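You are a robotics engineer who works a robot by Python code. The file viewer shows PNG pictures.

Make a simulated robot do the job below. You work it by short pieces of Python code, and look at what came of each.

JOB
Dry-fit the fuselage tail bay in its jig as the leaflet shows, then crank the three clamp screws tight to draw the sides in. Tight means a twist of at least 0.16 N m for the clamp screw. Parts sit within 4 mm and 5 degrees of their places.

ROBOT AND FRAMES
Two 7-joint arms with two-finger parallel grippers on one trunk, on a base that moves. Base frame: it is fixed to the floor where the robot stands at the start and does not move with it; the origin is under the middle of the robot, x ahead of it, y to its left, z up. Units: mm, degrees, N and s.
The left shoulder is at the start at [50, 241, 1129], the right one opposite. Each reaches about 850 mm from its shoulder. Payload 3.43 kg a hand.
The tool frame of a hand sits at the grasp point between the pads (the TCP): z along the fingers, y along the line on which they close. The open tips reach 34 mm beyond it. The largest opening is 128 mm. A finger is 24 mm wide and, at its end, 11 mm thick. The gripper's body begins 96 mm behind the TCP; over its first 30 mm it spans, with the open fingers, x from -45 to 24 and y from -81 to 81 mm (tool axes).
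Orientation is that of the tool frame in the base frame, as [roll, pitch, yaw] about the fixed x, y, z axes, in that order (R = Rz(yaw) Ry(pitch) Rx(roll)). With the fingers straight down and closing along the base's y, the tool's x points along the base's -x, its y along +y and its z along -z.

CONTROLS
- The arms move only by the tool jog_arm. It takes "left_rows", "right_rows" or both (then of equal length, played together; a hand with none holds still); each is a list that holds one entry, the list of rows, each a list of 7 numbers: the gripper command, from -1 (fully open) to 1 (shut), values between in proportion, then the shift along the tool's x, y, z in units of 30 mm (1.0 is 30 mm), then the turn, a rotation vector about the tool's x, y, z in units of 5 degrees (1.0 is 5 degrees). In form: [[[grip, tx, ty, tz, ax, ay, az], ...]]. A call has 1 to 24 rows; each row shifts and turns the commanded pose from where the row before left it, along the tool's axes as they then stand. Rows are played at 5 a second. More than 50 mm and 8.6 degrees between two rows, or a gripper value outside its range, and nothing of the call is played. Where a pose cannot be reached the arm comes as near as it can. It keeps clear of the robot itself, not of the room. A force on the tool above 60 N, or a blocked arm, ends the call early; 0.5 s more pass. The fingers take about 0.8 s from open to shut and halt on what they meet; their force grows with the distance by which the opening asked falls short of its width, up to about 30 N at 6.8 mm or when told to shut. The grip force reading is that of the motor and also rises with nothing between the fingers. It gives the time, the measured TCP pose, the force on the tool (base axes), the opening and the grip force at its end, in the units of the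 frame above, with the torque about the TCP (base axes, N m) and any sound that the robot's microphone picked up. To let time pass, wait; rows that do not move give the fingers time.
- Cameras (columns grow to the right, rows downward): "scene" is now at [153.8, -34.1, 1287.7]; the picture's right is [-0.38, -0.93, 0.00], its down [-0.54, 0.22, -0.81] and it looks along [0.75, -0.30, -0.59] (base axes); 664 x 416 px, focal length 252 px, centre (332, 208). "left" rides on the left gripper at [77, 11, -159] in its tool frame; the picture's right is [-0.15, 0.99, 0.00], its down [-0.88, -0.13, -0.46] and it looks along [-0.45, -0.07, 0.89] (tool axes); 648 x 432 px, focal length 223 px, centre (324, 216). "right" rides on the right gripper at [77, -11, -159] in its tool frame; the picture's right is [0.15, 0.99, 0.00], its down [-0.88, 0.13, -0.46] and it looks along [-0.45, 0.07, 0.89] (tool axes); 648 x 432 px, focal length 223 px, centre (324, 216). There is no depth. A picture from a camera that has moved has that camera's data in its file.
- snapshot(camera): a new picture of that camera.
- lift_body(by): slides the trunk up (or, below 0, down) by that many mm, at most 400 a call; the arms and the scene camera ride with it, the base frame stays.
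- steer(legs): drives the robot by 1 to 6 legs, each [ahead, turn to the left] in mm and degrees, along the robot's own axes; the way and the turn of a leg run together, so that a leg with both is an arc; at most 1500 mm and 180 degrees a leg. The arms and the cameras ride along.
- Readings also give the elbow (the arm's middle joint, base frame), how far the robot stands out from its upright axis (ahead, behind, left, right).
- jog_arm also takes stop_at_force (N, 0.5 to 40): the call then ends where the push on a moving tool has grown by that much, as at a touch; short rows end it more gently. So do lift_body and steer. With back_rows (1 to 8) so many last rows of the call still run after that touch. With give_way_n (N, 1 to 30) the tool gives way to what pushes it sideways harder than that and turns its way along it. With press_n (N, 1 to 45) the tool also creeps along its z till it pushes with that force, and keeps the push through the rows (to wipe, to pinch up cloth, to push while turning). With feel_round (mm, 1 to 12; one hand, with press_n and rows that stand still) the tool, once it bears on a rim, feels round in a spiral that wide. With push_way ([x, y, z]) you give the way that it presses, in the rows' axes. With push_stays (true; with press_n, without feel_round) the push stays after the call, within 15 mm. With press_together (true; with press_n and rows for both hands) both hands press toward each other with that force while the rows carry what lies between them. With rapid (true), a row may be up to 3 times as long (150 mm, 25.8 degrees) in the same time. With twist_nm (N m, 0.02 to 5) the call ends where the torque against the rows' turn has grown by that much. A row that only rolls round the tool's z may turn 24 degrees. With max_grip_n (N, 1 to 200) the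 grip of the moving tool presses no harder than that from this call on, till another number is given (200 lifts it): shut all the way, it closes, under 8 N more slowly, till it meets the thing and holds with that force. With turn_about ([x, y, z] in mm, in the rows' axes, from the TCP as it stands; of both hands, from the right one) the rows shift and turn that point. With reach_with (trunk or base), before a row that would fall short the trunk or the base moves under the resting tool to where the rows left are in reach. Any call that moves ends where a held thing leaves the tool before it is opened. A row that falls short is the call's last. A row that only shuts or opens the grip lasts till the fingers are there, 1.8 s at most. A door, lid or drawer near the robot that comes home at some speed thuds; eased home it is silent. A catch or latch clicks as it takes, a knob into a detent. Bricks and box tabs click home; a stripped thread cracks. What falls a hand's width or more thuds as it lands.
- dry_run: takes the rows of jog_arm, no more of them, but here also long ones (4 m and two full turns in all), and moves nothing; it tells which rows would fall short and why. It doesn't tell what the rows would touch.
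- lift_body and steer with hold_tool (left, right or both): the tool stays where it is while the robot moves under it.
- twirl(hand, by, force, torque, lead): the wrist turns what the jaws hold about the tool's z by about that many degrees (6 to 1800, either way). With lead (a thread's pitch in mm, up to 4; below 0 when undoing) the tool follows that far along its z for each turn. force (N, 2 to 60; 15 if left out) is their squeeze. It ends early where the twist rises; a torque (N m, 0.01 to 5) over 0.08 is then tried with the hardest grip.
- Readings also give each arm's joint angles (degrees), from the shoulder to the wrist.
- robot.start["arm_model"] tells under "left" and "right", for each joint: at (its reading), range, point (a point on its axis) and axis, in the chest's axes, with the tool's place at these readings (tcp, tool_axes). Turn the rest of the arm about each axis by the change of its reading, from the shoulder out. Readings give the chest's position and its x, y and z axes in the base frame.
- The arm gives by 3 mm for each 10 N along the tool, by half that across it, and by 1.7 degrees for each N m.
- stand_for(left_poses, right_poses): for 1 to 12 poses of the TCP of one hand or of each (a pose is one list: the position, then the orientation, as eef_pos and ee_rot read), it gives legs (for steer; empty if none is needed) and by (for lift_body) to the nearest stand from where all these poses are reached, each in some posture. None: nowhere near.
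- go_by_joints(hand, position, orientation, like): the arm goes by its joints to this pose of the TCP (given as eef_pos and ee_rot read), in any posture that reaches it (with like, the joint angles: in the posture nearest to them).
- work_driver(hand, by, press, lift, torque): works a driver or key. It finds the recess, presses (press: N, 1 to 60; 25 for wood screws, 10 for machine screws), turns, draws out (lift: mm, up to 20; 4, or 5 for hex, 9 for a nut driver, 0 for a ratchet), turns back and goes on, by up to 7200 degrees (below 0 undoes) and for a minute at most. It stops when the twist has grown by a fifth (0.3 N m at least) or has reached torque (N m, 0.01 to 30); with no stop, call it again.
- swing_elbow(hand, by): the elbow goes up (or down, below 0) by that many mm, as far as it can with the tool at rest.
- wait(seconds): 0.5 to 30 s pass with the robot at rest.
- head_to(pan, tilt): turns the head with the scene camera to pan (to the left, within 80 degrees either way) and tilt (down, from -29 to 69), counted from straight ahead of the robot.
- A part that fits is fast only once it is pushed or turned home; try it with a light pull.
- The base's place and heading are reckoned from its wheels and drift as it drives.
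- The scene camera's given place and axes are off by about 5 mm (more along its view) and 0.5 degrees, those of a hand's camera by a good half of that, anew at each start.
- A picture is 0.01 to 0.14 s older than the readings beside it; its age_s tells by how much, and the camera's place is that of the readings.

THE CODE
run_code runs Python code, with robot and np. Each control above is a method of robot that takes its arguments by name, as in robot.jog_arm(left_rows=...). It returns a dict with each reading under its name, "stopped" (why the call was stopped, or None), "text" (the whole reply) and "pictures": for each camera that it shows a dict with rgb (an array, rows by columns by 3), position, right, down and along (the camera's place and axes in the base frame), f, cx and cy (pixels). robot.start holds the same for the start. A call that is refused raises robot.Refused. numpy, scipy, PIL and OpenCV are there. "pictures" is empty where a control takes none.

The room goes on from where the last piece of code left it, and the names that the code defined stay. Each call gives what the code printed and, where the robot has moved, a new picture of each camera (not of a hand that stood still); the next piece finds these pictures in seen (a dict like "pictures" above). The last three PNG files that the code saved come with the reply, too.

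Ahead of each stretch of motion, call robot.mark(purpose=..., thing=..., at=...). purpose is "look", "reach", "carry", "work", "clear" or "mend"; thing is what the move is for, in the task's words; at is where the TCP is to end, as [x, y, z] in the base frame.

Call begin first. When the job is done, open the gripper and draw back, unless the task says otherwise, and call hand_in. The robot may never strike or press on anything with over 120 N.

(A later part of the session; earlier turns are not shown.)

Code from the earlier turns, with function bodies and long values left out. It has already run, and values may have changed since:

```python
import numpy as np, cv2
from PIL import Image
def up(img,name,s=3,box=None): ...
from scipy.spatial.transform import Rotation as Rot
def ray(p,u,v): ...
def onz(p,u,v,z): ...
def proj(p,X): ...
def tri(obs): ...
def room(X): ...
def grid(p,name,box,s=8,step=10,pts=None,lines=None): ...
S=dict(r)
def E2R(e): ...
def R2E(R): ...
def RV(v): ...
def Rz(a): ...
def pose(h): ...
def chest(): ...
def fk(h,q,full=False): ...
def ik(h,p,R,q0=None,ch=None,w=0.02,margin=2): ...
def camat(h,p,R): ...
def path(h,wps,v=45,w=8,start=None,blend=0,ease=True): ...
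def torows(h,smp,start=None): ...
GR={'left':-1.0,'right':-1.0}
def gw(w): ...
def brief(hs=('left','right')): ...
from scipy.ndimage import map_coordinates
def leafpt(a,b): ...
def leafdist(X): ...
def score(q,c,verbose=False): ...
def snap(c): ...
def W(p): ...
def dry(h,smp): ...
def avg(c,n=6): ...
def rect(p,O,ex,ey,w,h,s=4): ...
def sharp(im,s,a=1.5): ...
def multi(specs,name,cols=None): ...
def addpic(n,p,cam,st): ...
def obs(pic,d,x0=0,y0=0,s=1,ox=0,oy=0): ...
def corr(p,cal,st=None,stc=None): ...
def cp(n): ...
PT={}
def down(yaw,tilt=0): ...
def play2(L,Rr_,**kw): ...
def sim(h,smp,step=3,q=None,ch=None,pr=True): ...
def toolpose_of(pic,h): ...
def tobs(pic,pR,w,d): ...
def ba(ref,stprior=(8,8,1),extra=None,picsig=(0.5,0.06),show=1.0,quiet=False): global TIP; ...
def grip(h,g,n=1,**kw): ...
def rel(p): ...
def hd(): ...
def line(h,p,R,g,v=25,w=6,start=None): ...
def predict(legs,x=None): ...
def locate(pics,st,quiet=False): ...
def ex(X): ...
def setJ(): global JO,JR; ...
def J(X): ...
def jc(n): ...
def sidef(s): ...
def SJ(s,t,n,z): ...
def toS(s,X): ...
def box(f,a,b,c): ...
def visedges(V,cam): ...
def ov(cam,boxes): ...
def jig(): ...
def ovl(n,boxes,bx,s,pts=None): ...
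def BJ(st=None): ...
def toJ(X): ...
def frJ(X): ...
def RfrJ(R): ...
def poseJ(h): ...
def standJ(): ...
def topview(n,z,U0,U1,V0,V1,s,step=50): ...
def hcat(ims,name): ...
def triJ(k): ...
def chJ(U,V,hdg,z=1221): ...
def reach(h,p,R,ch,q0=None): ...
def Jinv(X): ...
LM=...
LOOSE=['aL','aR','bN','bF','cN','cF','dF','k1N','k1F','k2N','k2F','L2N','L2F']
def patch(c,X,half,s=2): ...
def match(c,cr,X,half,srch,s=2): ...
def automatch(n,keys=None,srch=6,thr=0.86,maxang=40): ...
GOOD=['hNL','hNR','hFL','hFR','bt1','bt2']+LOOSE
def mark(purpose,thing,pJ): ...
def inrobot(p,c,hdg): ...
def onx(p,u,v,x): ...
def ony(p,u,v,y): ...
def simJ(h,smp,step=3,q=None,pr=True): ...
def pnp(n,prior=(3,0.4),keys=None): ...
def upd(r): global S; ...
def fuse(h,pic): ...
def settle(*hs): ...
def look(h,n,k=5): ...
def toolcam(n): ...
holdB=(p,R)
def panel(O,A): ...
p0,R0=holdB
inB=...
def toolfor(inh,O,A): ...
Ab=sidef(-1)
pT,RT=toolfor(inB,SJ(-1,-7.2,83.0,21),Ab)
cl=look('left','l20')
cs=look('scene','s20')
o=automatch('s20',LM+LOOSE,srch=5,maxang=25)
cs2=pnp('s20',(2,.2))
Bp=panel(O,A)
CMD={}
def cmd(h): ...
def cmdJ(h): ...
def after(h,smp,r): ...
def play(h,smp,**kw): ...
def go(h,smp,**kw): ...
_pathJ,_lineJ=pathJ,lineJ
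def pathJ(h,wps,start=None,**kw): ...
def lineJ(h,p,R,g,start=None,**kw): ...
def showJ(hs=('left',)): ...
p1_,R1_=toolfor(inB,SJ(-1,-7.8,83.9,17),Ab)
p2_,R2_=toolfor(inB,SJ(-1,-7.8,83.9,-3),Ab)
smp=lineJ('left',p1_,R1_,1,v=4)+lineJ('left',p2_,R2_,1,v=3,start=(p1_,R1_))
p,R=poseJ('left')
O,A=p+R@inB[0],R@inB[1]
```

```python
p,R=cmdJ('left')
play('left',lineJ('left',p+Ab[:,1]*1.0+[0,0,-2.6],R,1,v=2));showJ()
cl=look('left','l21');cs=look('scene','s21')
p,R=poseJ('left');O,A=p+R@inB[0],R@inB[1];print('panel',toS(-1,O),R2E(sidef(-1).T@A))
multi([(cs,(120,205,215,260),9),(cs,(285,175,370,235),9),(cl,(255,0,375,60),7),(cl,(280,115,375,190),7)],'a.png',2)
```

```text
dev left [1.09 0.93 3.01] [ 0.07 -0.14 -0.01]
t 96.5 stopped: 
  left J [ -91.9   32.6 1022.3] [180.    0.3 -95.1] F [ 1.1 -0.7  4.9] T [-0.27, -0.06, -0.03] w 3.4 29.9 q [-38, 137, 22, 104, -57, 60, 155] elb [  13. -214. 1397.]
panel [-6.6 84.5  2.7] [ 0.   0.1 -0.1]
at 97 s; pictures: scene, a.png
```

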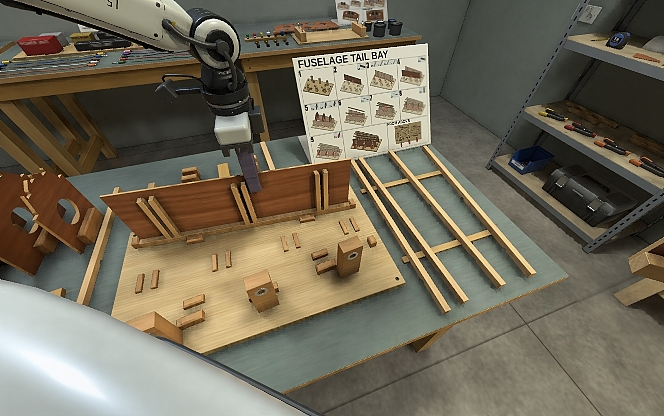

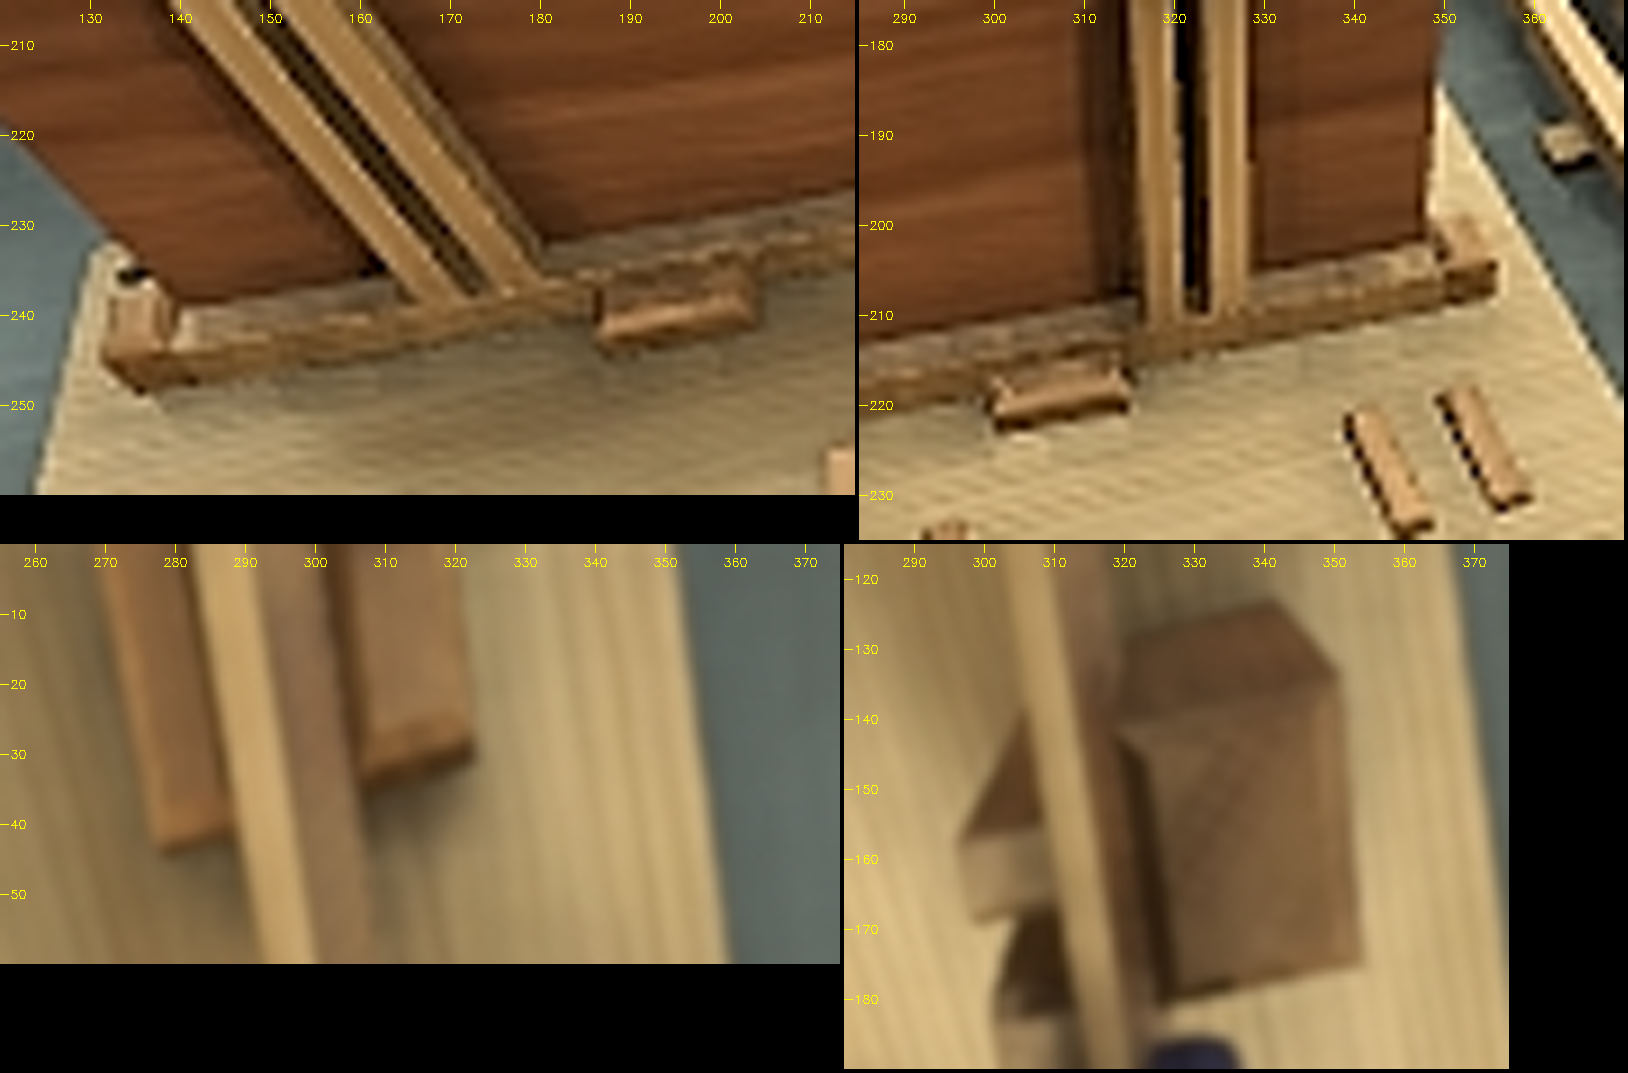

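```python
from scipy.ndimage import gaussian_filter1d
def samp(c,X):
    uv=proj(c,X)-0.5;g=c['rgb'].astype(np.float32)@np.array([.6,.4,-.1],np.float32)
    return map_coordinates(g,[uv[...,1],uv[...,0]],order=1,mode='nearest'),uv
def edge(c,A,Bv,nrm,srch=3.5,sign=-1,n=15):
    """offset along nrm of the strongest step (sign -1: bright to dark) near the segment A-B"""
    ss=np.arange(-srch-2,srch+2.01,.1);P_=np.linspace(A,Bv,n)
    g,uv=samp(c,P_[:,None,:]+ss[None,:,None]*np.asarray(nrm));g=g.mean(0)
    d=gaussian_filter1d(g,4,order=1,mode='nearest')*10;d=np.abs(d) if sign==0 else d*sign
    m=np.abs(ss)<=srch;i=np.argmax(np.where(m,d,-1e9));return float(ss[i]),float(d[i])
def stick(c,ctr,yaw,L,Wd,segs,ends=(1,-1),srch=3.5,pr=True):
    """ctr: centre of top face; segs: list of (s0,s1) along the axis that are in view"""
    ctr=np.array(ctr,float)
    for it in range(2):
        e=Rz(yaw)[:,0];n=Rz(yaw)[:,1];ms=[]
        for s0,s1 in segs:
            a=edge(c,ctr+e*s0+n*Wd/2,ctr+e*s1+n*Wd/2,n,srch);b=edge(c,ctr+e*s0-n*Wd/2,ctr+e*s1-n*Wd/2,-n,srch)
            ms.append(((s0+s1)/2,(a[0]-b[0])/2,Wd+a[0]+b[0],min(a[1],b[1])))
        ms=np.array(ms)
        k,o=np.polyfit(ms[:,0],ms[:,1],1) if len(ms)>1 else (0,ms[0,1])
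        ctr=ctr+n*o;yaw+=np.degrees(k);e=Rz(yaw)[:,0];n=Rz(yaw)[:,1]
        en=[edge(c,ctr+e*s*L/2-n*Wd*.3,ctr+e*s*L/2+n*Wd*.3,e*s,srch) for s in ends]
        if en: ctr=ctr+e*np.mean([s*x[0] for s,x in zip(ends,en)])
        srch=2
    if pr: print('stick',ctr,round(yaw,2),'widths',ms[:,2],'grad',ms[:,3],'ends',np.array(en).ravel())
    return ctr,yaw
def rectlines(ctr,yaw,L,Wd):
    Q=Rz(yaw);V=[np.asarray(ctr)+Q@[a*L/2,b*Wd/2,0] for a,b in((1,1),(1,-1),(-1,-1),(-1,1))];return [(V[i],V[(i+1)%4]) for i in range(4)]
for n in('l20','l21'): stick(jc(n),[-352.2,79.7,874.2],182.8,181.7,14,[(-80,-40),(-20,20),(40,80)])
for n in('l13','l10','r4'): stick(jc(n),[-272.6,-251,873.8],179.2,130,14,[(-55,-20),(20,55)])
mark("clear","back side",[-92,32,1080])
grip('left',gw(22));p,R=cmdJ('left')
gc=np.array([-239.6,-251.5,896.5]);Rc=down(179.2)
mark("reach","cross piece",gc)
smp=pathJ('left',[(p+[0,0,68],R,gw(22)),([-215,-190,1095],down(200),gw(34)),(gc+[0,0,120],Rc,gw(34)),(gc+[0,0,45],Rc,gw(34))],blend=1.0,v=36,w=7)
go('left',smp);showJ()
cl=look('left','l22');cs=look('scene','s22')
ctr,yw=stick(cl,[-272.6,-251,873.8],179.2,130,14,[(-20,10),(25,55)],ends=(1,))
grid(cl,'a.png',(200,30,450,280),4,lines=rectlines(ctr,yw,130,14))
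```

```text
stick [-349.3   79.9  874.2] 182.66 widths [16.6 16.6 16.6] grad [26.5 28.4 28.4] ends [ 0.2 29.6  0.1 31.7]
stick [-350.1   81.   874.2] 182.75 widths [16.5 16.6 16.6] grad [27.1 28.6 29. ] ends [ 0.2 30.   0.2 32.7]
stick [-271.4 -251.5  873.8] 179.16 widths [16.8 16.8] grad [13.6 11.7] ends [ 0.7 13.4  0.7 17.4]
stick [-272.5 -250.3  873.8] 179.09 widths [16.6 16.8] grad [14.8 15.5] ends [ 0.1 14.5  0.2 17.7]
stick [-271.5 -251.6  873.8] 179.01 widths [16.4 16.4] grad [41.3 37.2] ends [ 0.4 35.7  0.4 30.9]
 dev left [-2.43 -1.16 -1.34] [ 0.35 -0.09  0.03]
t 102.0 stopped: 
  left J [-242.  -252.7  940.2] [179.7   0.1 179.2] F [0.  0.  0.4] T [-0.03, 0.01, -0.01] w 33.4 0.1 q [-35, 102, 12, 72, -72, 71, 24] elb [  27. -356. 1270.]
stick [-272.9 -253.7  873.8] 173.34 widths [16.7 17.8] grad [0.2 0.1] ends [0.  0.8]
at 102 s; pictures: scene, left, a.png
```

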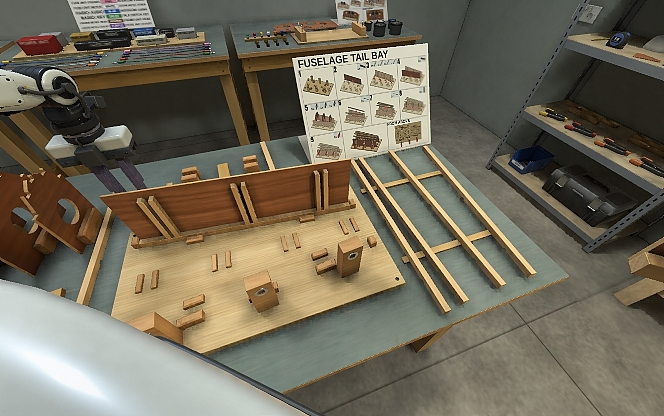

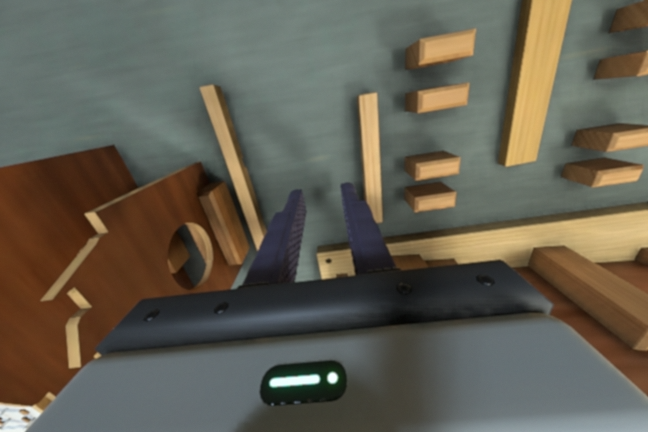

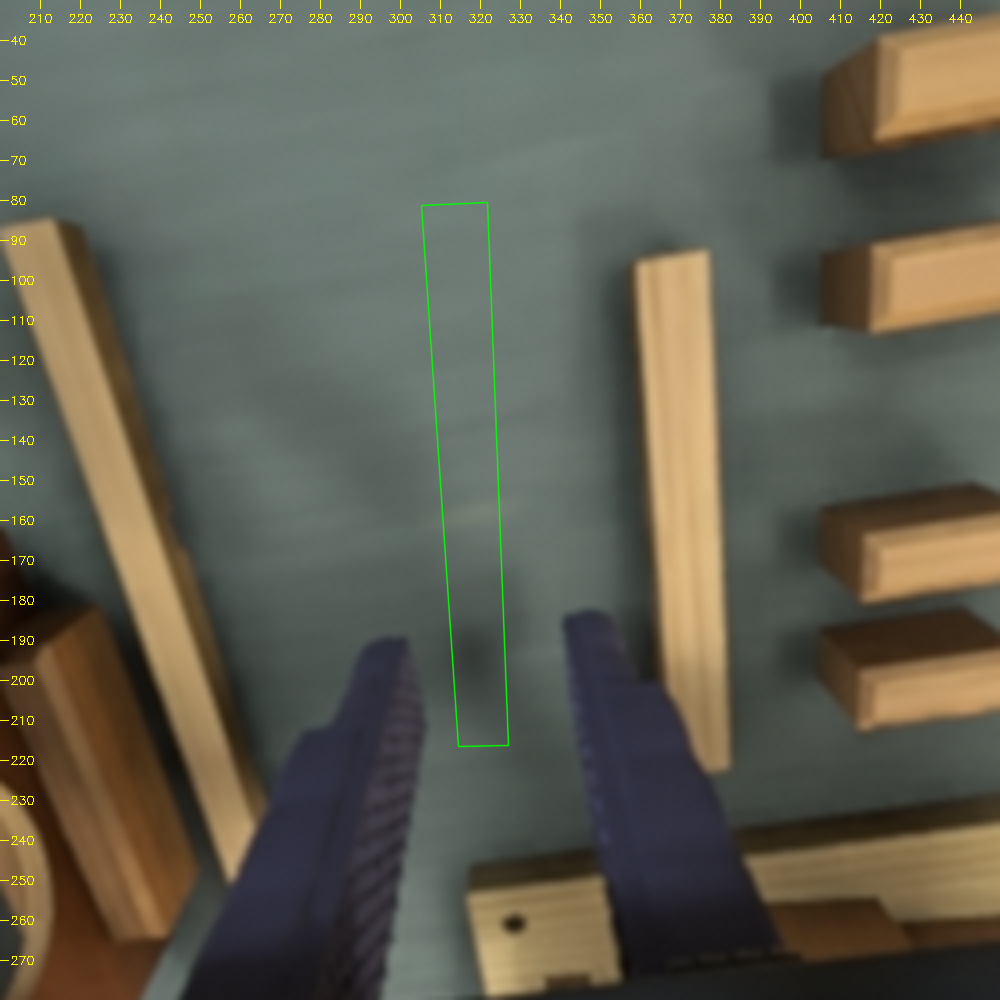

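```python
ims=[]
for n in('l13','l16','s16','s19','l19','l20','l21','l22'):
    ims.append(topview(n,873.8,-470,-130,-360,130,0.95))
Image.fromarray(np.vstack([np.hstack(ims[:4]),np.hstack(ims[4:])])).save('a.png')
print(onz(cl,328.5,261,876),onz(cl,368,94,873.8),onz(cl,376,222.5,873.8),onz(cl,206,86,873.4))
```

```text
[-147.1 -261.6  876. ] [-320.4 -200.8  873.8] [-190.7 -200.5  873.8] [-348.3 -338.4  873.4]
at 102 s; pictures: a.png
```

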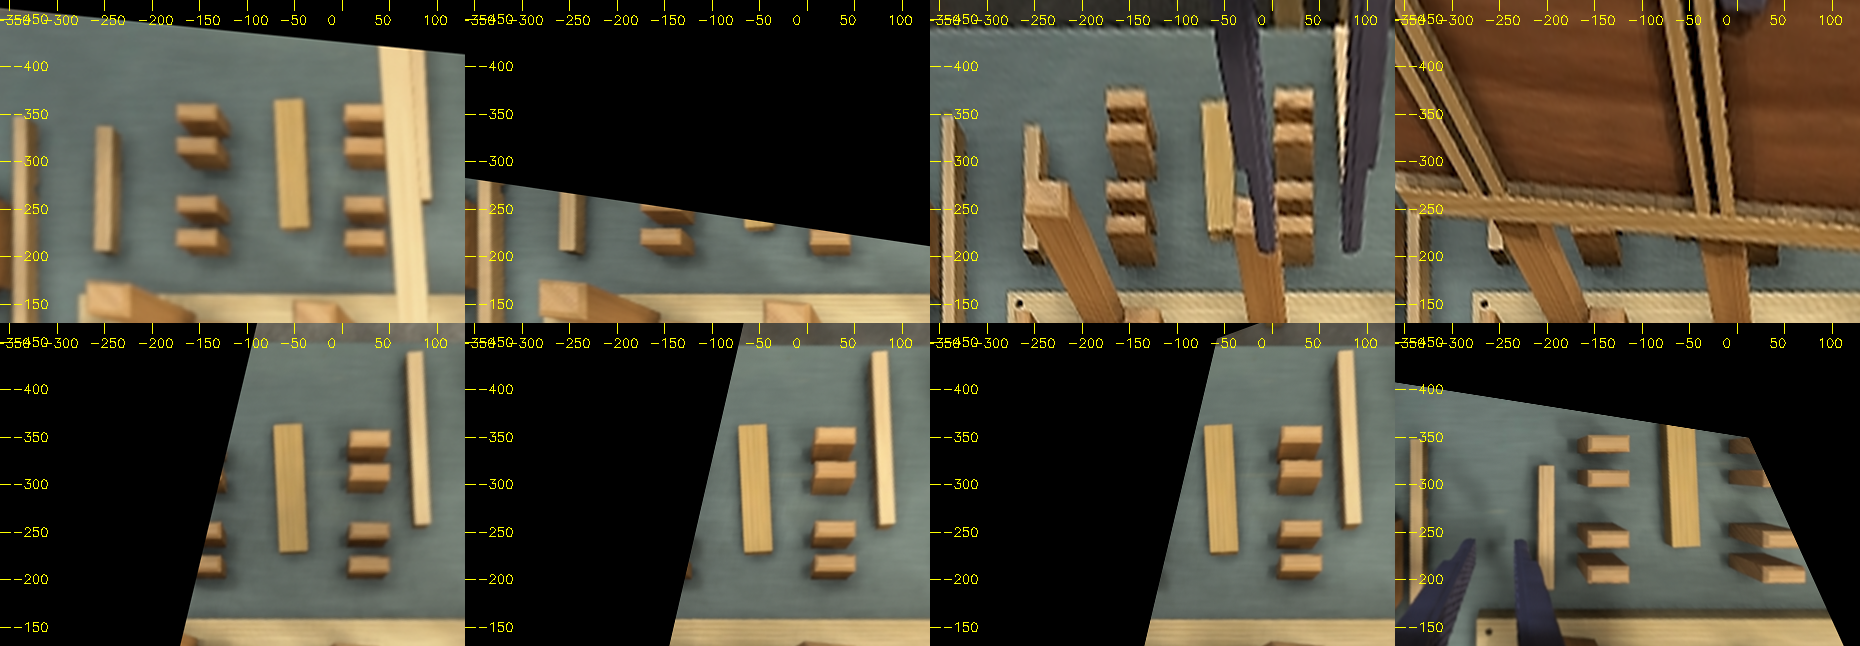

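```python
ZT=858.0
ctr,yw=stick(cl,[-255.5,-200.7,874],180.1,130,16,[(-20,10),(25,55)])
tc=toolcam('l22')
def onplane(c,u,v,n,d):
    o,dd=ray(c,u,v);n=np.asarray(n,float);return o+dd*(d-o@n)/(dd@n)
print('finger',[onplane(tc,u,v,[1,0,0],11.5) for u,v in((340.7,184),(353,184.5),(359,200.5),(366,200.5),(385,240))],S['left_width'])
hcat([topview('l22',876,-340,-180,-230,-110,5,10),topview('l21',882,-40,20,-100,-50,9,10),topview('l15',882,-40,20,193,243,9,10)],'a.png')
```

```text
stick [-255.2 -201.1  874. ] 179.85 widths [16.2 16.2] grad [40.6 41.4] ends [ 0.2 44.2  0.2 10.1]
finger [array([11.5, 16.8, 35.3]), array([11.5, 27.2, 29.5]), array([11.5, 27.5, -6.3]), array([11.5, 32.3, -7.9]), array([ 11.5,  33.3, -60. ])] 33.4
at 102 s; pictures: a.png
```

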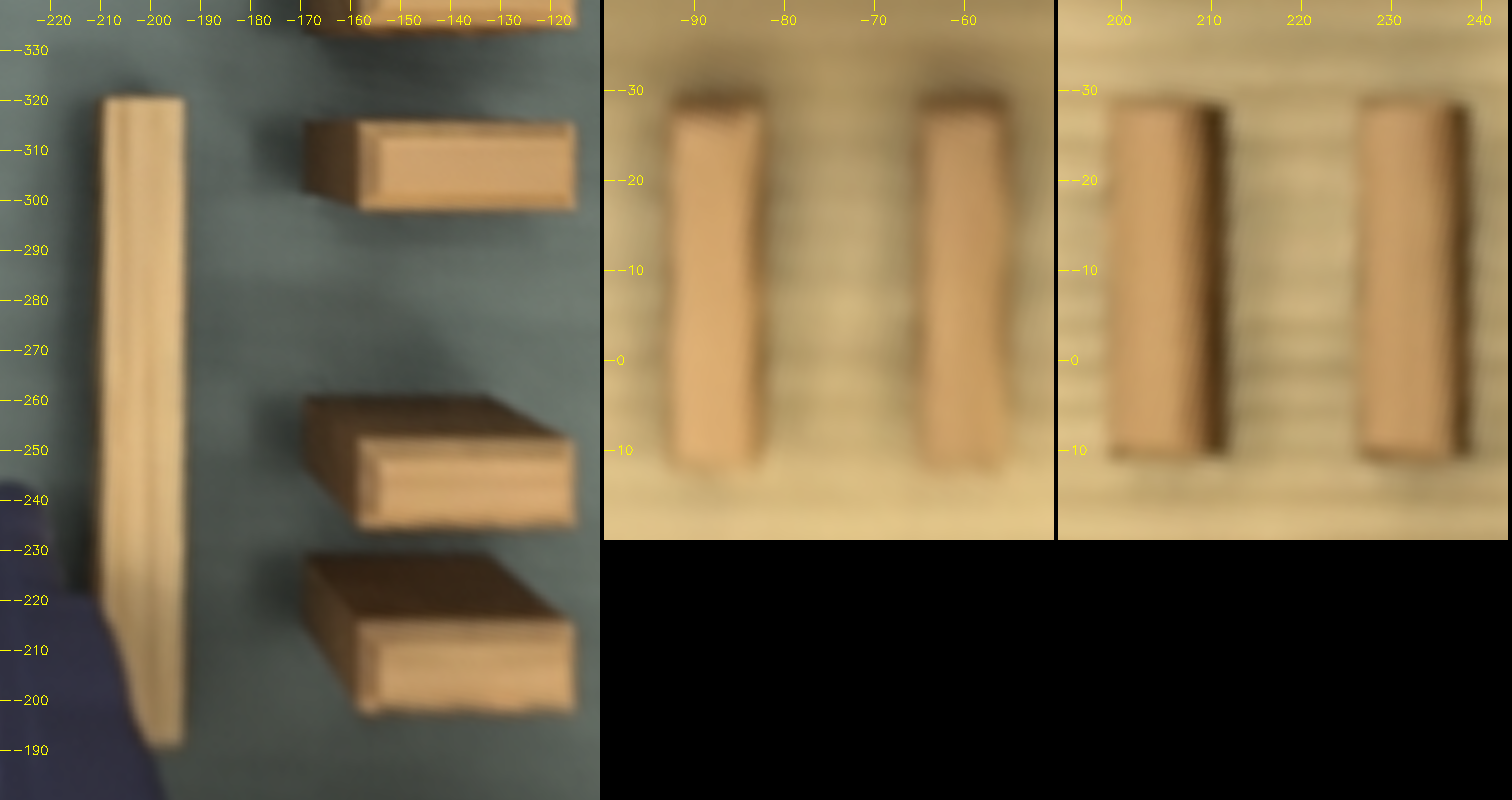

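```python
def descend(h,p,R,g,via=None,f=6):
    p0,R0=cmdJ(h);p=np.asarray(p,float)
    a=p-R[:,2]*(22 if via is None else via)
    smp=lineJ(h,a,R,g,v=18,w=4)+lineJ(h,p-R[:,2]*6,R,g,v=10,start=(a,R))+lineJ(h,p,R,g,v=4,start=(p-R[:,2]*6,R))
    play(h,smp,stop_at_force=f) if f else play(h,smp)
def inhand(h,n,L,Wd,x0,ztop,tilt=0,segs=None,ends=(1,)):
    """stick in the hand, measured in a frame that is level when the tool has this tilt; returns its top centre in the tool frame"""
    tc=toolcam(n);Q=down(0,tilt);c=dict(tc,position=Q@tc['position'],right=Q@tc['right'],down=Q@tc['down'],along=Q@tc['along'])
    ctr,yw=stick(c,[x0,0,ztop],0,L,Wd,segs,ends)
    return Q.T@ctr,Q.T@Rz(yw)
gc=np.array([ctr[0]+35,ctr[1],895.]);Rc=down(yw);mark("reach","cross piece",gc)
a=gc+[0,0,40]
play('left',pathJ('left',[(a,Rc,gw(28))],v=25,ease=False)+lineJ('left',gc+[0,0,8],Rc,gw(28),v=14,start=(a,Rc))+lineJ('left',gc,Rc,gw(28),v=5,start=(gc+[0,0,8],Rc)));showJ()
cl=look('left','l23');ctr2,yw2=stick(cl,ctr,yw,130,16,[(-5,20),(30,55)],ends=(1,))
```

```text
dev left [2.52 0.38 0.14] [ 0.39 -0.02 -0.15]
t 104.0 stopped: 
  left J [-217.7 -200.7  895.1] [179.6   0.  179.7] F [-0.  -0.4  1.2] T [-0.06, -0.0, -0.01] w 27.7 0.0 q [-48, 106, 15, 79, -71, 60, 34] elb [  13. -336. 1274.]
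stick [-254.7 -201.5  874. ] 179.85 widths [16.2 16.3] grad [49.  56.3] ends [ 0.  54.3]
at 104 s; pictures: scene, left
```

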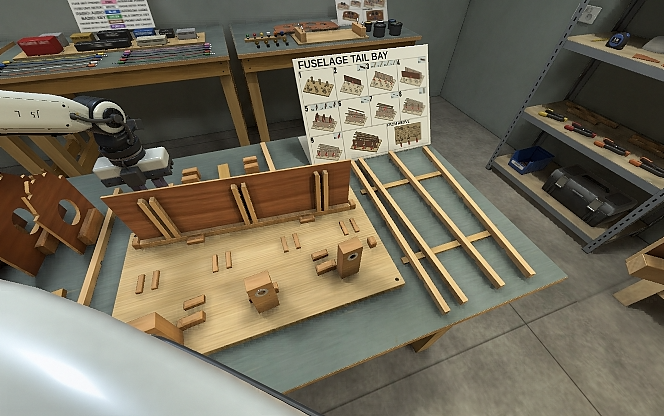

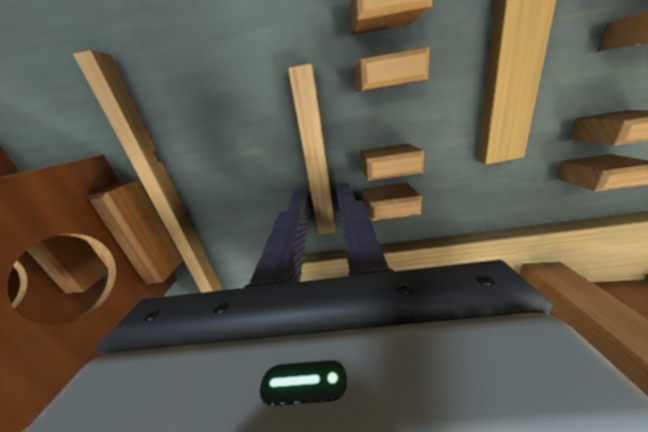

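```python
grip('left',1.0);showJ();look('left','l24')
p,R=poseJ('left');zt=874-p[2]
hc=inhand('left','l24',130,16,37,zt,segs=[(-5,20),(30,55)]);print(hc[0],R2E(hc[1]))
def placeStick(inh,ctrJ,yaw):
    R=Rz(yaw)@inh[1].T;return np.asarray(ctrJ,float)-R@inh[0],R
pT,RT=placeStick(hc,[-8.6,75.2,892+14],180)
mark("carry","cross piece",pT-[0,0,14])
smp=pathJ('left',[(p+[0,0,190],R,1),([-120,-60,1090],R,1),(pT+[8,-10,165],RT,1),(pT+[4,0,50],RT,1),(pT+[2,0,0],RT,1)],v=38,blend=1.2)
print(len(smp));go('left',smp);showJ()
cl=look('left','l25');cs=look('scene','s25')
```

```text
t 104.8 stopped: 
  left J [-217.9 -202.   894.9] [179.7   0.  179.7] F [-0.9 -1.6  2.6] T [-0.06, 0.02, 0.01] w 14.8 30.0 q [-48, 106, 15, 80, -71, 60, 34] elb [  14. -334. 1271.]
stick [ 36.9   0.6 -20.7] 0.0 widths [16.4 16.3] grad [52.7 59.6] ends [ 0.  56.8]
[36.9 -0.6 20.7] [-180.    0.    0.]
21
 dev left [ 1.82 -1.05 -1.69] [-0.04  0.01  0.21]
t 109.6 stopped: 
  left J [ 32.1  74.7 925. ] [-180.    -0.  -179.8] F [ 0.1 -0.7 -0.4] T [-0.03, -0.03, 0.02] w 14.8 29.7 q [-57, 141, 37, 120, -81, 52, 108] elb [ -20. -157. 1341.]
at 110 s; pictures: scene, left
```

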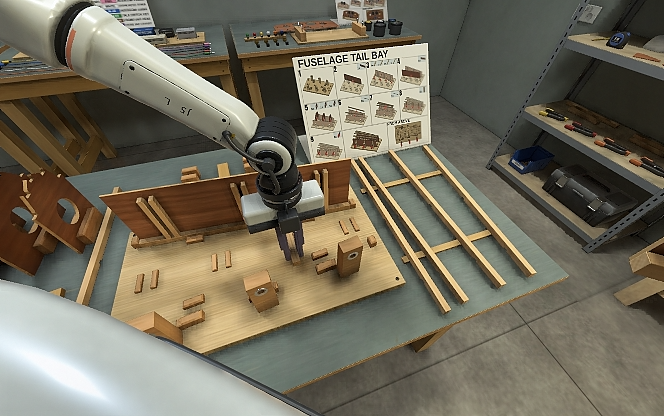

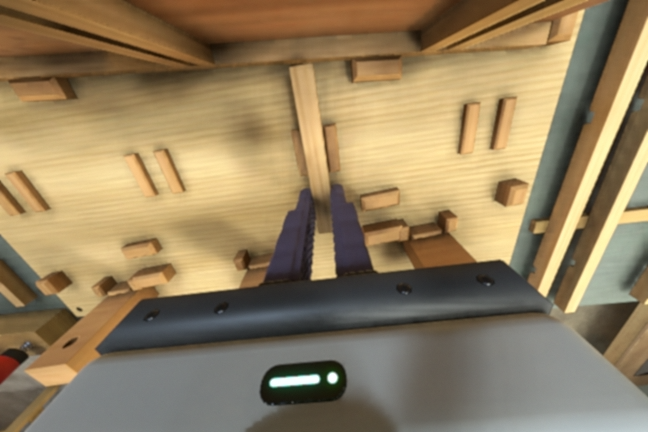

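```python
def tv(c,z,U0,U1,V0,V1,s,lines=(),step=10):
    im=topview(c,z,U0,U1,V0,V1,s,step)
    for a,b in lines:
        q=[]
        for X in(a,b):
            X=np.asarray(X,float);o=c['position'];Y=o+(X-o)*(z-o[2])/(X[2]-o[2]);q.append((int(round((Y[1]-V0)*s*16)),int(round((Y[0]-U0)*s*16))))
        cv2.line(im,q[0],q[1],(0,255,0),1,cv2.LINE_AA,4)
    return im
CV=[218.2,75.1,-75.1,-218.2]
def cleatlines(): return [l for v in CV for s in(-1,1) for l in rectlines([-10,v+s*13.8,881],0,40,10)]
def footlines(s,n0=70.6,z=14.3): return [(SJ(s,-247,n0,z),SJ(s,233,n0,z))]
p,R=poseJ('left')
ls=cleatlines()+footlines(-1)+footlines(-1,z=0)
hcat([tv(cl,881,-100,30,-110,250,5.3,ls)],'a.png')
print(p+R@hc[0])
```

```text
[ -4.8  74.  904.3]
at 110 s; pictures: a.png
```

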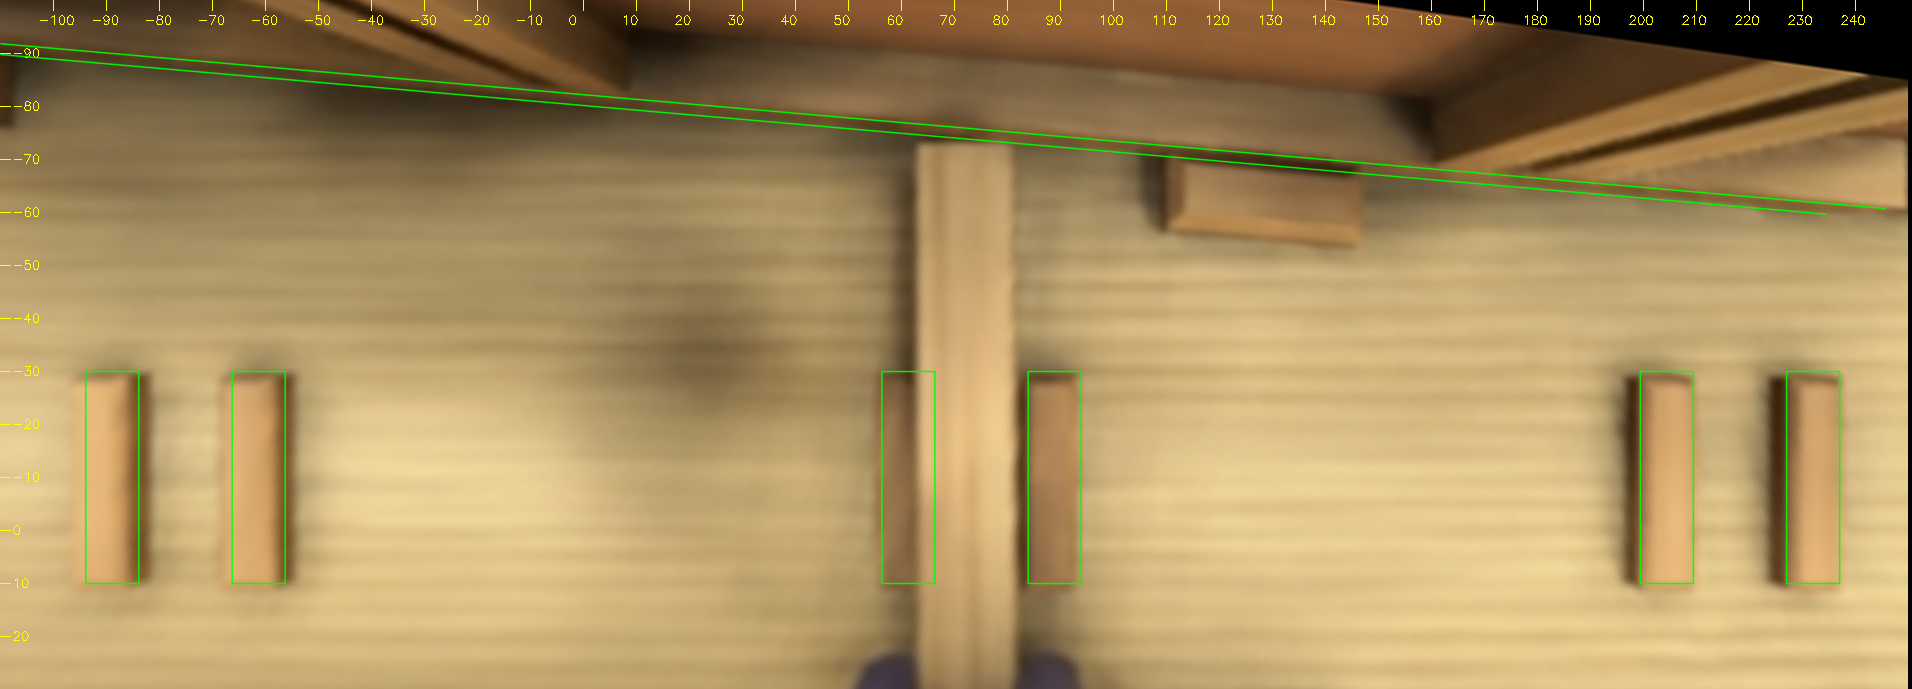

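```python
def relmove(h,d,g,v=3,rot=(0,0,0),about=None):
    p,R=cmdJ(h);Q=RV(rot);q=p+np.asarray(d,float)
    if about is not None: q=q+(Q@(p-np.asarray(about))-(p-np.asarray(about)))
    return lineJ(h,q,Q@R,g,v=v,w=1.0)
def then(h,smp,d,g,v=3):
    p,R=toJ(smp[-1][0]),BJ()[0]@smp[-1][1];return smp+lineJ(h,p+np.asarray(d,float),R,g,v=v,start=(p,R))
smp=then('left',relmove('left',[-3.0,.6,-4],1,v=3),[0,0,-11],1,v=2.5)
play('left',smp,stop_at_force=3);showJ()
cl=look('left','l26');p,R=poseJ('left');print(p+R@hc[0])
hcat([tv(cl,888,-100,30,30,130,6,ls)],'a.png')
```

```text
t 111.7 stopped: stopped in row 7 (left hand): the force on the tool changed 
  left J [ 27.9  76.5 912.6] [-179.9   -0.  -179.8] F [-0.4 -0.7  0.1] T [-0.02, -0.01, -0.02] w 14.8 30.2 q [-59, 142, 36, 119, -82, 50, 108] elb [ -22. -155. 1338.]
[ -9.   75.7 891.9]
at 112 s; pictures: scene, left, a.png
```

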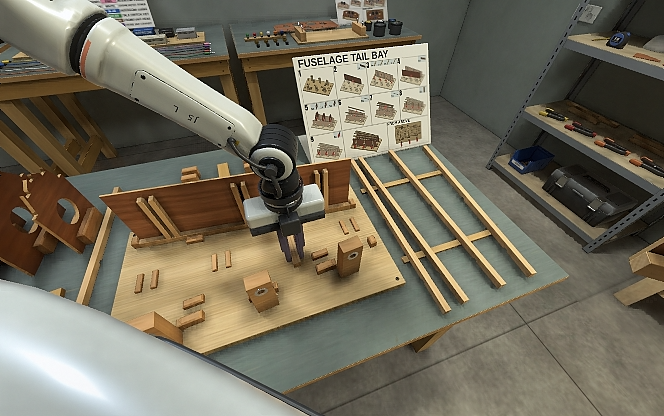

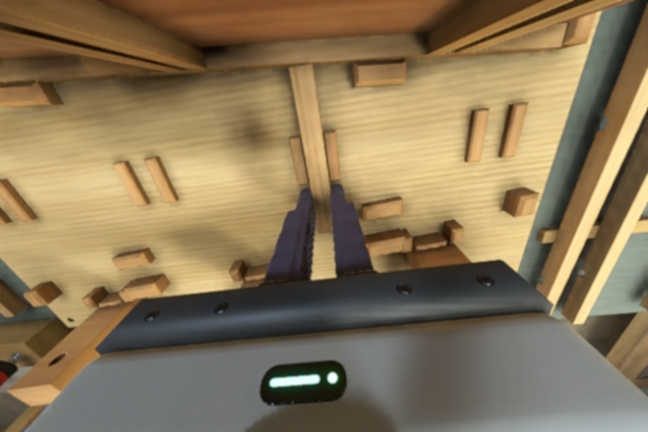

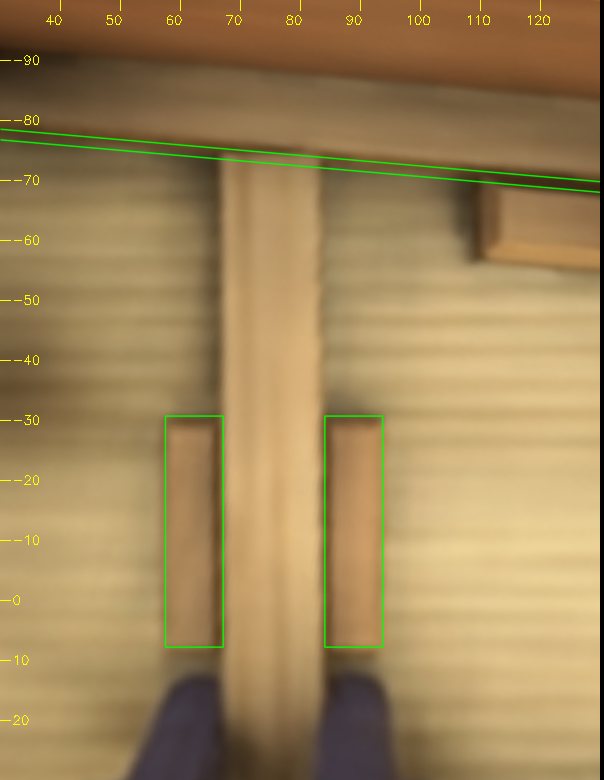

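```python
dN=triJ('dN')[0];dF=J(PT['dF']);cd=(dN+dF)/2;cd[2]=874;yd=np.degrees(np.arctan2(*(dN-dF)[1::-1]))%360;print(cd,yd,np.linalg.norm(dN-dF))
mark("clear","cross piece",[30,75,1040]);grip('left',gw(26));p,R=cmdJ('left')
Rd=down(yd);gd=cd-Rd[:,0]*35;gd[2]=895;mark("reach","cross piece",gd)
smp=pathJ('left',[(p+[0,0,120],R,gw(26)),([30,-200,1050],down(183),gw(32)),(gd+[0,20,125],Rd,gw(32)),(gd+[0,0,45],Rd,gw(32))],blend=1.3,v=40)
go('left',smp);showJ()
cl=look('left','l27')
ctr,yw=stick(cl,cd,yd,156,16,[(-10,20),(35,65)],ends=(1,),srch=5)
```

```text
[   3.3 -459.7  874. ] 187.8889468776228 156.47207806711177
NOT PLAYED: left hand would fall short: row 18, 19 (row 18: joint 2, 6 at its end (1 is at the shoulder); short by 39.0 mm and 0.0 degrees; another posture of the arm reaches the last pose; with reach_with the robot looks for a place from which the rows are in reach)
t 112.2 stopped: 
  left J [ 27.5  76.9 913.3] [-179.9    0.  -179.8] F [ 0.8 -0.4  0.7] T [0.0, 0.0, 0.02] w 26.2 0.0 q [-59, 142, 36, 119, -82, 50, 108] elb [ -22. -155. 1338.]
stick [  -1.4 -463.3  874. ] 183.24 widths [15.  17.6] grad [-0.  -0.2] ends [0.2 1.9]
at 112 s; pictures: scene, left
```

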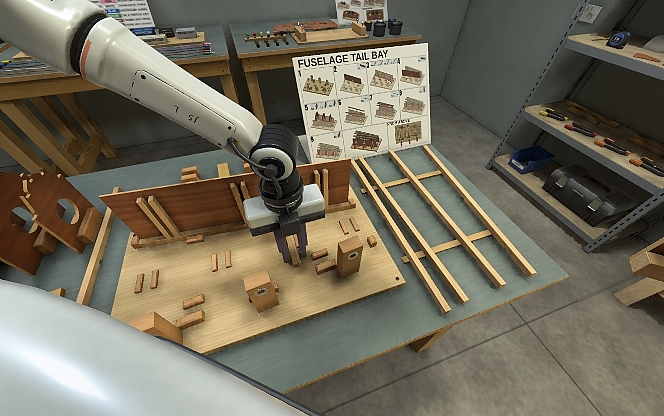

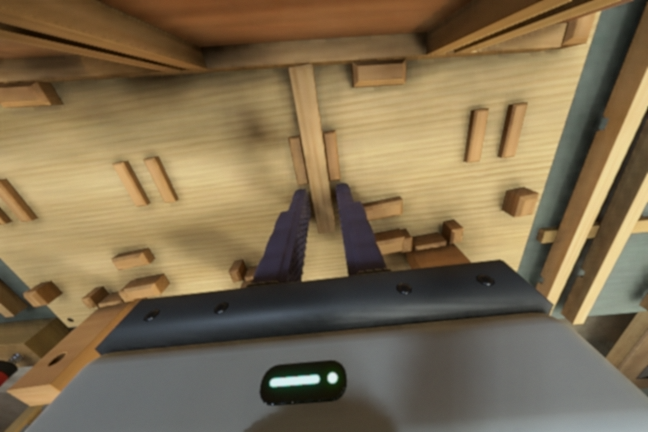

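```python
def dryJ(h,smp):
    return robot.dry_run(**{h+'_rows':[torows(h,smp[:24],start=cmd(h))]})['text']
def thin(smp,n=24):
    if len(smp)<=n: return smp
    return [smp[i] for i in np.round(np.linspace(len(smp)/n-1,len(smp)-1,n)).astype(int)]
o=simJ('left',smp+lineJ('left',gd,Rd,0,start=(gd+[0,0,45],Rd)),2)
for tilt in(0,10,-10):
  Rt=down(yd,tilt);g2=cd-Rd[:,0]*35;g2[2]=861;g2=g2-34*Rt[:,2]
  for mid in([30,-200,1050],[-20,-200,1100],[-30,-250,1180],[60,-200,1030]):
    s_=pathJ('left',[(p+[0,0,120],R,0),(mid,down(183,tilt/2),0),(g2+[0,20,125],Rt,0),(g2,Rt,0)],blend=1.3,v=42)
    print(tilt,mid,len(s_),dryJ('left',thin(s_))[:150])
```

```text
0 [-56 141  37 120 -79  53 106] 0.0 tcp [ 28.  77. 935.] elb [ -18. -161. 1348.]
2 [-46 136  41 121 -70  63 101] 0.0 tcp [  28.   70. 1008.] elb [  -3. -199. 1375.]
4 [-36 125  38 129 -70  71  98] 0.0 tcp [  28.   16. 1036.] elb [  12. -269. 1365.]
6 [-22 100  32 137 -77  89  94] 0.0 tcp [  29.  -64. 1041.] elb [  36. -364. 1278.]
8 [ 31 123 -31 140 -68  72  73] 0.0 tcp [  30. -143. 1046.] elb [ 144. -407. 1371.]
10 [ 45 137 -53 139 -67  68  53] 0.0 tcp [  31. -223. 1046.] elb [ 228. -424. 1386.]
12 [ 54 145 -69 134 -69  69  37] 0.0 tcp [  33. -302. 1037.] elb [ 284. -434. 1373.]
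14 [ 89 145 -82 125 -85  96  28] 0.0 tcp [  36. -381. 1027.] elb [ 322. -468. 1230.]
15 [111 145 -86 119 -97 113  21] 1.3 tcp [  37. -414. 1015.] elb [ 310. -458. 1138.]
16 [ 114  145  -89  114 -102  113   16] 8.0 tcp [  38. -437.  992.] elb [ 306. -455. 1126.]
18 [  60  143 -100  112  -76   56   11] 0.0 tcp [  38. -455.  940.] elb [ 291. -450. 1338.]
20 [  62  139 -107  110  -80   50   13] 0.0 tcp [  38. -455.  895.] elb [ 272. -457. 1320.]
0 [30, -200, 1050] 20 left hand would fall short: row 14 (row 14: joint 1, 6 at its end (1 is at the shoulder); short by 20.0 mm and 1.0 degrees; another posture of the arm
0 [-20, -200, 1100] 20 left hand would fall short: row 18 (row 18: joint 2 at its end (1 is at the shoulder); short by 36.0 mm and 0.0 degrees; another posture of the arm re
0 [-30, -250, 1180] 22 left hand would fall short: row 20, 21, 22 (row 20: joint 2, 6 at its end (1 is at the shoulder); short by 43.0 mm and 0.0 degrees; another posture of
0 [60, -200, 1030] 20 left hand would fall short: row 9, 10 (row 9: joint 4 at its end (1 is at the shoulder); short by 29.0 mm and 0.0 degrees; another posture of the arm 
10 [30, -200, 1050] 20 every row is in reach
10 [-20, -200, 1100] 20 every row is in reach
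10 [-30, -250, 1180] 22 left hand would fall short: row 9, 10, 11, 12, 13 (row 9: joint 6 at its end (1 is at the shoulder); short by 6.0 mm and 0.0 degrees; another posture 
10 [60, -200, 1030] 20 left hand would fall short: row 8, 9, 10, 11, 12, 13 (row 8: joint 4 at its end (1 is at the shoulder); short by 20.0 mm and 1.0 degrees; another post
-10 [30, -200, 1050] 20 every row is in reach
-10 [-20, -200, 1100] 20 every row is in reach
-10 [-30, -250, 1180] 22 left hand would fall short: row 9, 10, 11, 12, 13 (row 9: joint 6 at its end (1 is at the shoulder); short by 8.0 mm and 0.0 degrees; another posture 
-10 [60, -200, 1030] 20 left hand would fall short: row 13, 14, 15, 16 (row 13: joint 1, 6 at its end (1 is at the shoulder); short by 38.0 mm and 1.0 degrees; another postur
at 112 s; pictures: scene
```

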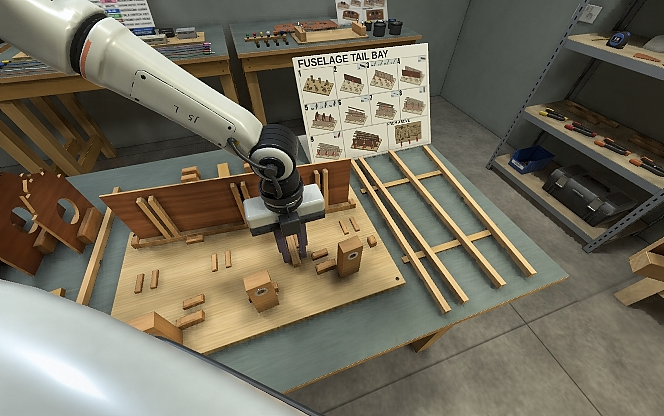

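```python
aL,aR=J(PT['aL']),J(PT['aR']);ca=(aL+aR)/2;ca[2]=874;ya=np.degrees(np.arctan2(*(aL-aR)[1::-1]));print(ca,ya)
def tipgrip(ctr,yaw,off,tilt,ztab=858,gap=3):
    R=down(yaw,tilt);t=np.array(ctr,float)-Rz(yaw)[:,0]*off;t[2]=ztab+gap+11.5*abs(np.sin(np.radians(tilt)));return t-34*R[:,2],R
for tilt in(10,20):
  ga,Ra=tipgrip(ca,ya,35,tilt)
  for mid in([-120,100,1085],[-100,-20,1085],[-100,-100,1100]):
    s_=pathJ('left',[(p+[0,0,165],R,0),(mid,down(140,tilt/2),0),(ga+[0,-25,170],Ra,0),(ga,Ra,0)],blend=1.0,v=42,w=8)
    print(tilt,mid,len(s_),dryJ('left',thin(s_))[:260])
  print(reach('left',frJ(ga),RfrJ(Ra),chest())[:2])
```

```text
[-218.3  202.   874. ] 82.04278811422816
10 [-120, 100, 1085] 22 left hand would fall short: row 19, 20, 21, 22 (row 19: joint 1, 2 at its end (1 is at the shoulder); short by 29.0 mm and 0.0 degrees; another posture of the arm reaches the last pose; with reach_with the robot looks for a place from which the rows are in rea
10 [-100, -20, 1085] 22 left hand would fall short: row 19, 20, 21, 22 (row 19: joint 1, 2 at its end (1 is at the shoulder); short by 28.0 mm and 0.0 degrees; another posture of the arm reaches the last pose; with reach_with the robot looks for a place from which the rows are in rea
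10 [-100, -100, 1100] 22 left hand would fall short: row 19, 20, 21, 22 (row 19: joint 1, 2 at its end (1 is at the shoulder); short by 26.0 mm and 0.0 degrees; another posture of the arm reaches the last pose; with reach_with the robot looks for a place from which the rows are in rea
(array([  92.4,   30.4, -122.5,   45.2,  -57.2,   63.3,  -50.4]), 0.027834881217385567)
20 [-120, 100, 1085] 22 left hand would fall short: row 20, 21, 22 (row 20: joint 1, 2 at its end (1 is at the shoulder); short by 15.0 mm and 0.0 degrees; another posture of the arm reaches the last pose; with reach_with the robot looks for a place from which the rows are in reach)
20 [-100, -20, 1085] 22 left hand would fall short: row 20, 21, 22 (row 20: joint 1, 2 at its end (1 is at the shoulder); short by 15.0 mm and 0.0 degrees; another posture of the arm reaches the last pose; with reach_with the robot looks for a place from which the rows are in reach)
20 [-100, -100, 1100] 22 left hand would fall short: row 20, 21, 22 (row 20: joint 1, 2 at its end (1 is at the shoulder); short by 12.0 mm and 0.0 degrees; another posture of the arm reaches the last pose; with reach_with the robot looks for a place from which the rows are in reach)
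(array([  91.2,   38.6, -118.3,   52.3,  -54.1,   56.5,  -55. ]), 0.022765311645047356)
at 112 s; pictures: scene
```

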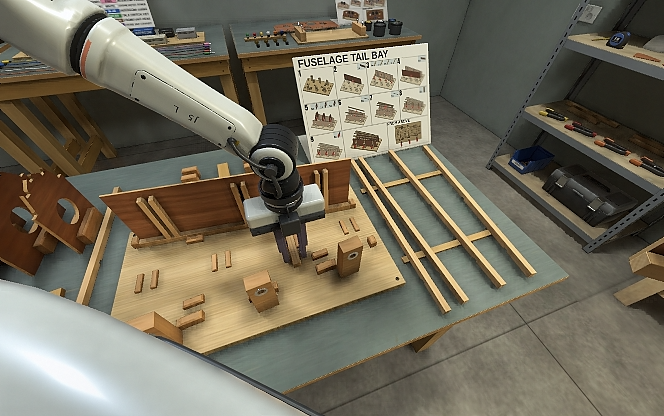

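```python
def fkJ(h,q):
    c,C=chest();T,R,pts=fk(h,q,True);return toJ(c+C@T),BJ()[0]@C@R,np.array([toJ(c+C@x) for x in pts])
def jointpath(h,q0,q1,n=9):
    for s in np.linspace(0,1,n):
        T,R,pts=fkJ(h,q0+(q1-q0)*s);tip=T+34*R[:,2]
        print(np.round(tip),'tilt',round(np.degrees(np.arccos(-R[2,2]))),'elb',np.round(pts[3]))
ga,Ra=tipgrip(ca,ya,35,12)
pu=p+[0,0,170]
q0=simJ('left',pathJ('left',[(pu,R,0)]),pr=False)[-1][0];print(q0)
hov=ga+[0,-10,170]
for like in([120,40,-115,65,-55,85,-50],[110,45,-100,60,-65,95,-50],[105,55,-85,60,-80,105,-45]):
    q1,e,_=ik('left',frJ(hov),RfrJ(Ra),like);print(q1,e);jointpath('left',q0,q1,7)
```

```text
[-38.9 136.2  46.8 117.5 -59.8  73.1  96.5]
[ 110.    35.5 -119.2   51.2  -57.9   79.   -47.1] 0.004527000820854974
[  28.   76. 1049.] tilt 0 elb [  13. -213. 1397.]
[-108.  -13. 1089.] tilt 11 elb [  48. -326. 1372.]
[-163.  -80. 1055.] tilt 24 elb [  62. -386. 1291.]
[-168.  -50.  982.] tilt 36 elb [  39. -373. 1205.]
[-153.   45.  937.] tilt 41 elb [  -7. -300. 1168.]
[-156.  128.  945.] tilt 32 elb [ -41. -204. 1205.]
[-223.  157. 1033.] tilt 12 elb [ -31. -123. 1304.]
[ 103.4   37.5 -103.2   51.2  -70.3   84.2  -44.5] 0.0023168039762170452
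[  28.   76. 1049.] tilt 0 elb [  13. -213. 1397.]
[-113.  -10. 1097.] tilt 11 elb [  47. -323. 1373.]
[-176.  -86. 1071.] tilt 22 elb [  61. -384. 1296.]
[-191.  -73. 1000.] tilt 32 elb [  42. -376. 1210.]
[-182.   16.  950.] tilt 36 elb [  -1. -310. 1167.]
[-181.  109.  955.] tilt 29 elb [ -39. -214. 1192.]
[-223.  157. 1033.] tilt 12 elb [ -38. -128. 1279.]
[ 96.   38.  -86.2  51.2 -82.8  90.1 -43.1] 0.004013360898720887
[  28.   76. 1049.] tilt 0 elb [  13. -213. 1397.]
[-118.   -6. 1104.] tilt 12 elb [  45. -321. 1373.]
[-188.  -90. 1087.] tilt 20 elb [  59. -382. 1298.]
[-210.  -92. 1018.] tilt 28 elb [  43. -378. 1213.]
[-208.  -11.  963.] tilt 32 elb [   3. -315. 1163.]
[-202.   90.  964.] tilt 27 elb [ -35. -220. 1176.]
[-223.  157. 1033.] tilt 12 elb [ -41. -127. 1252.]
at 112 s; pictures: none, as the robot has not moved
```

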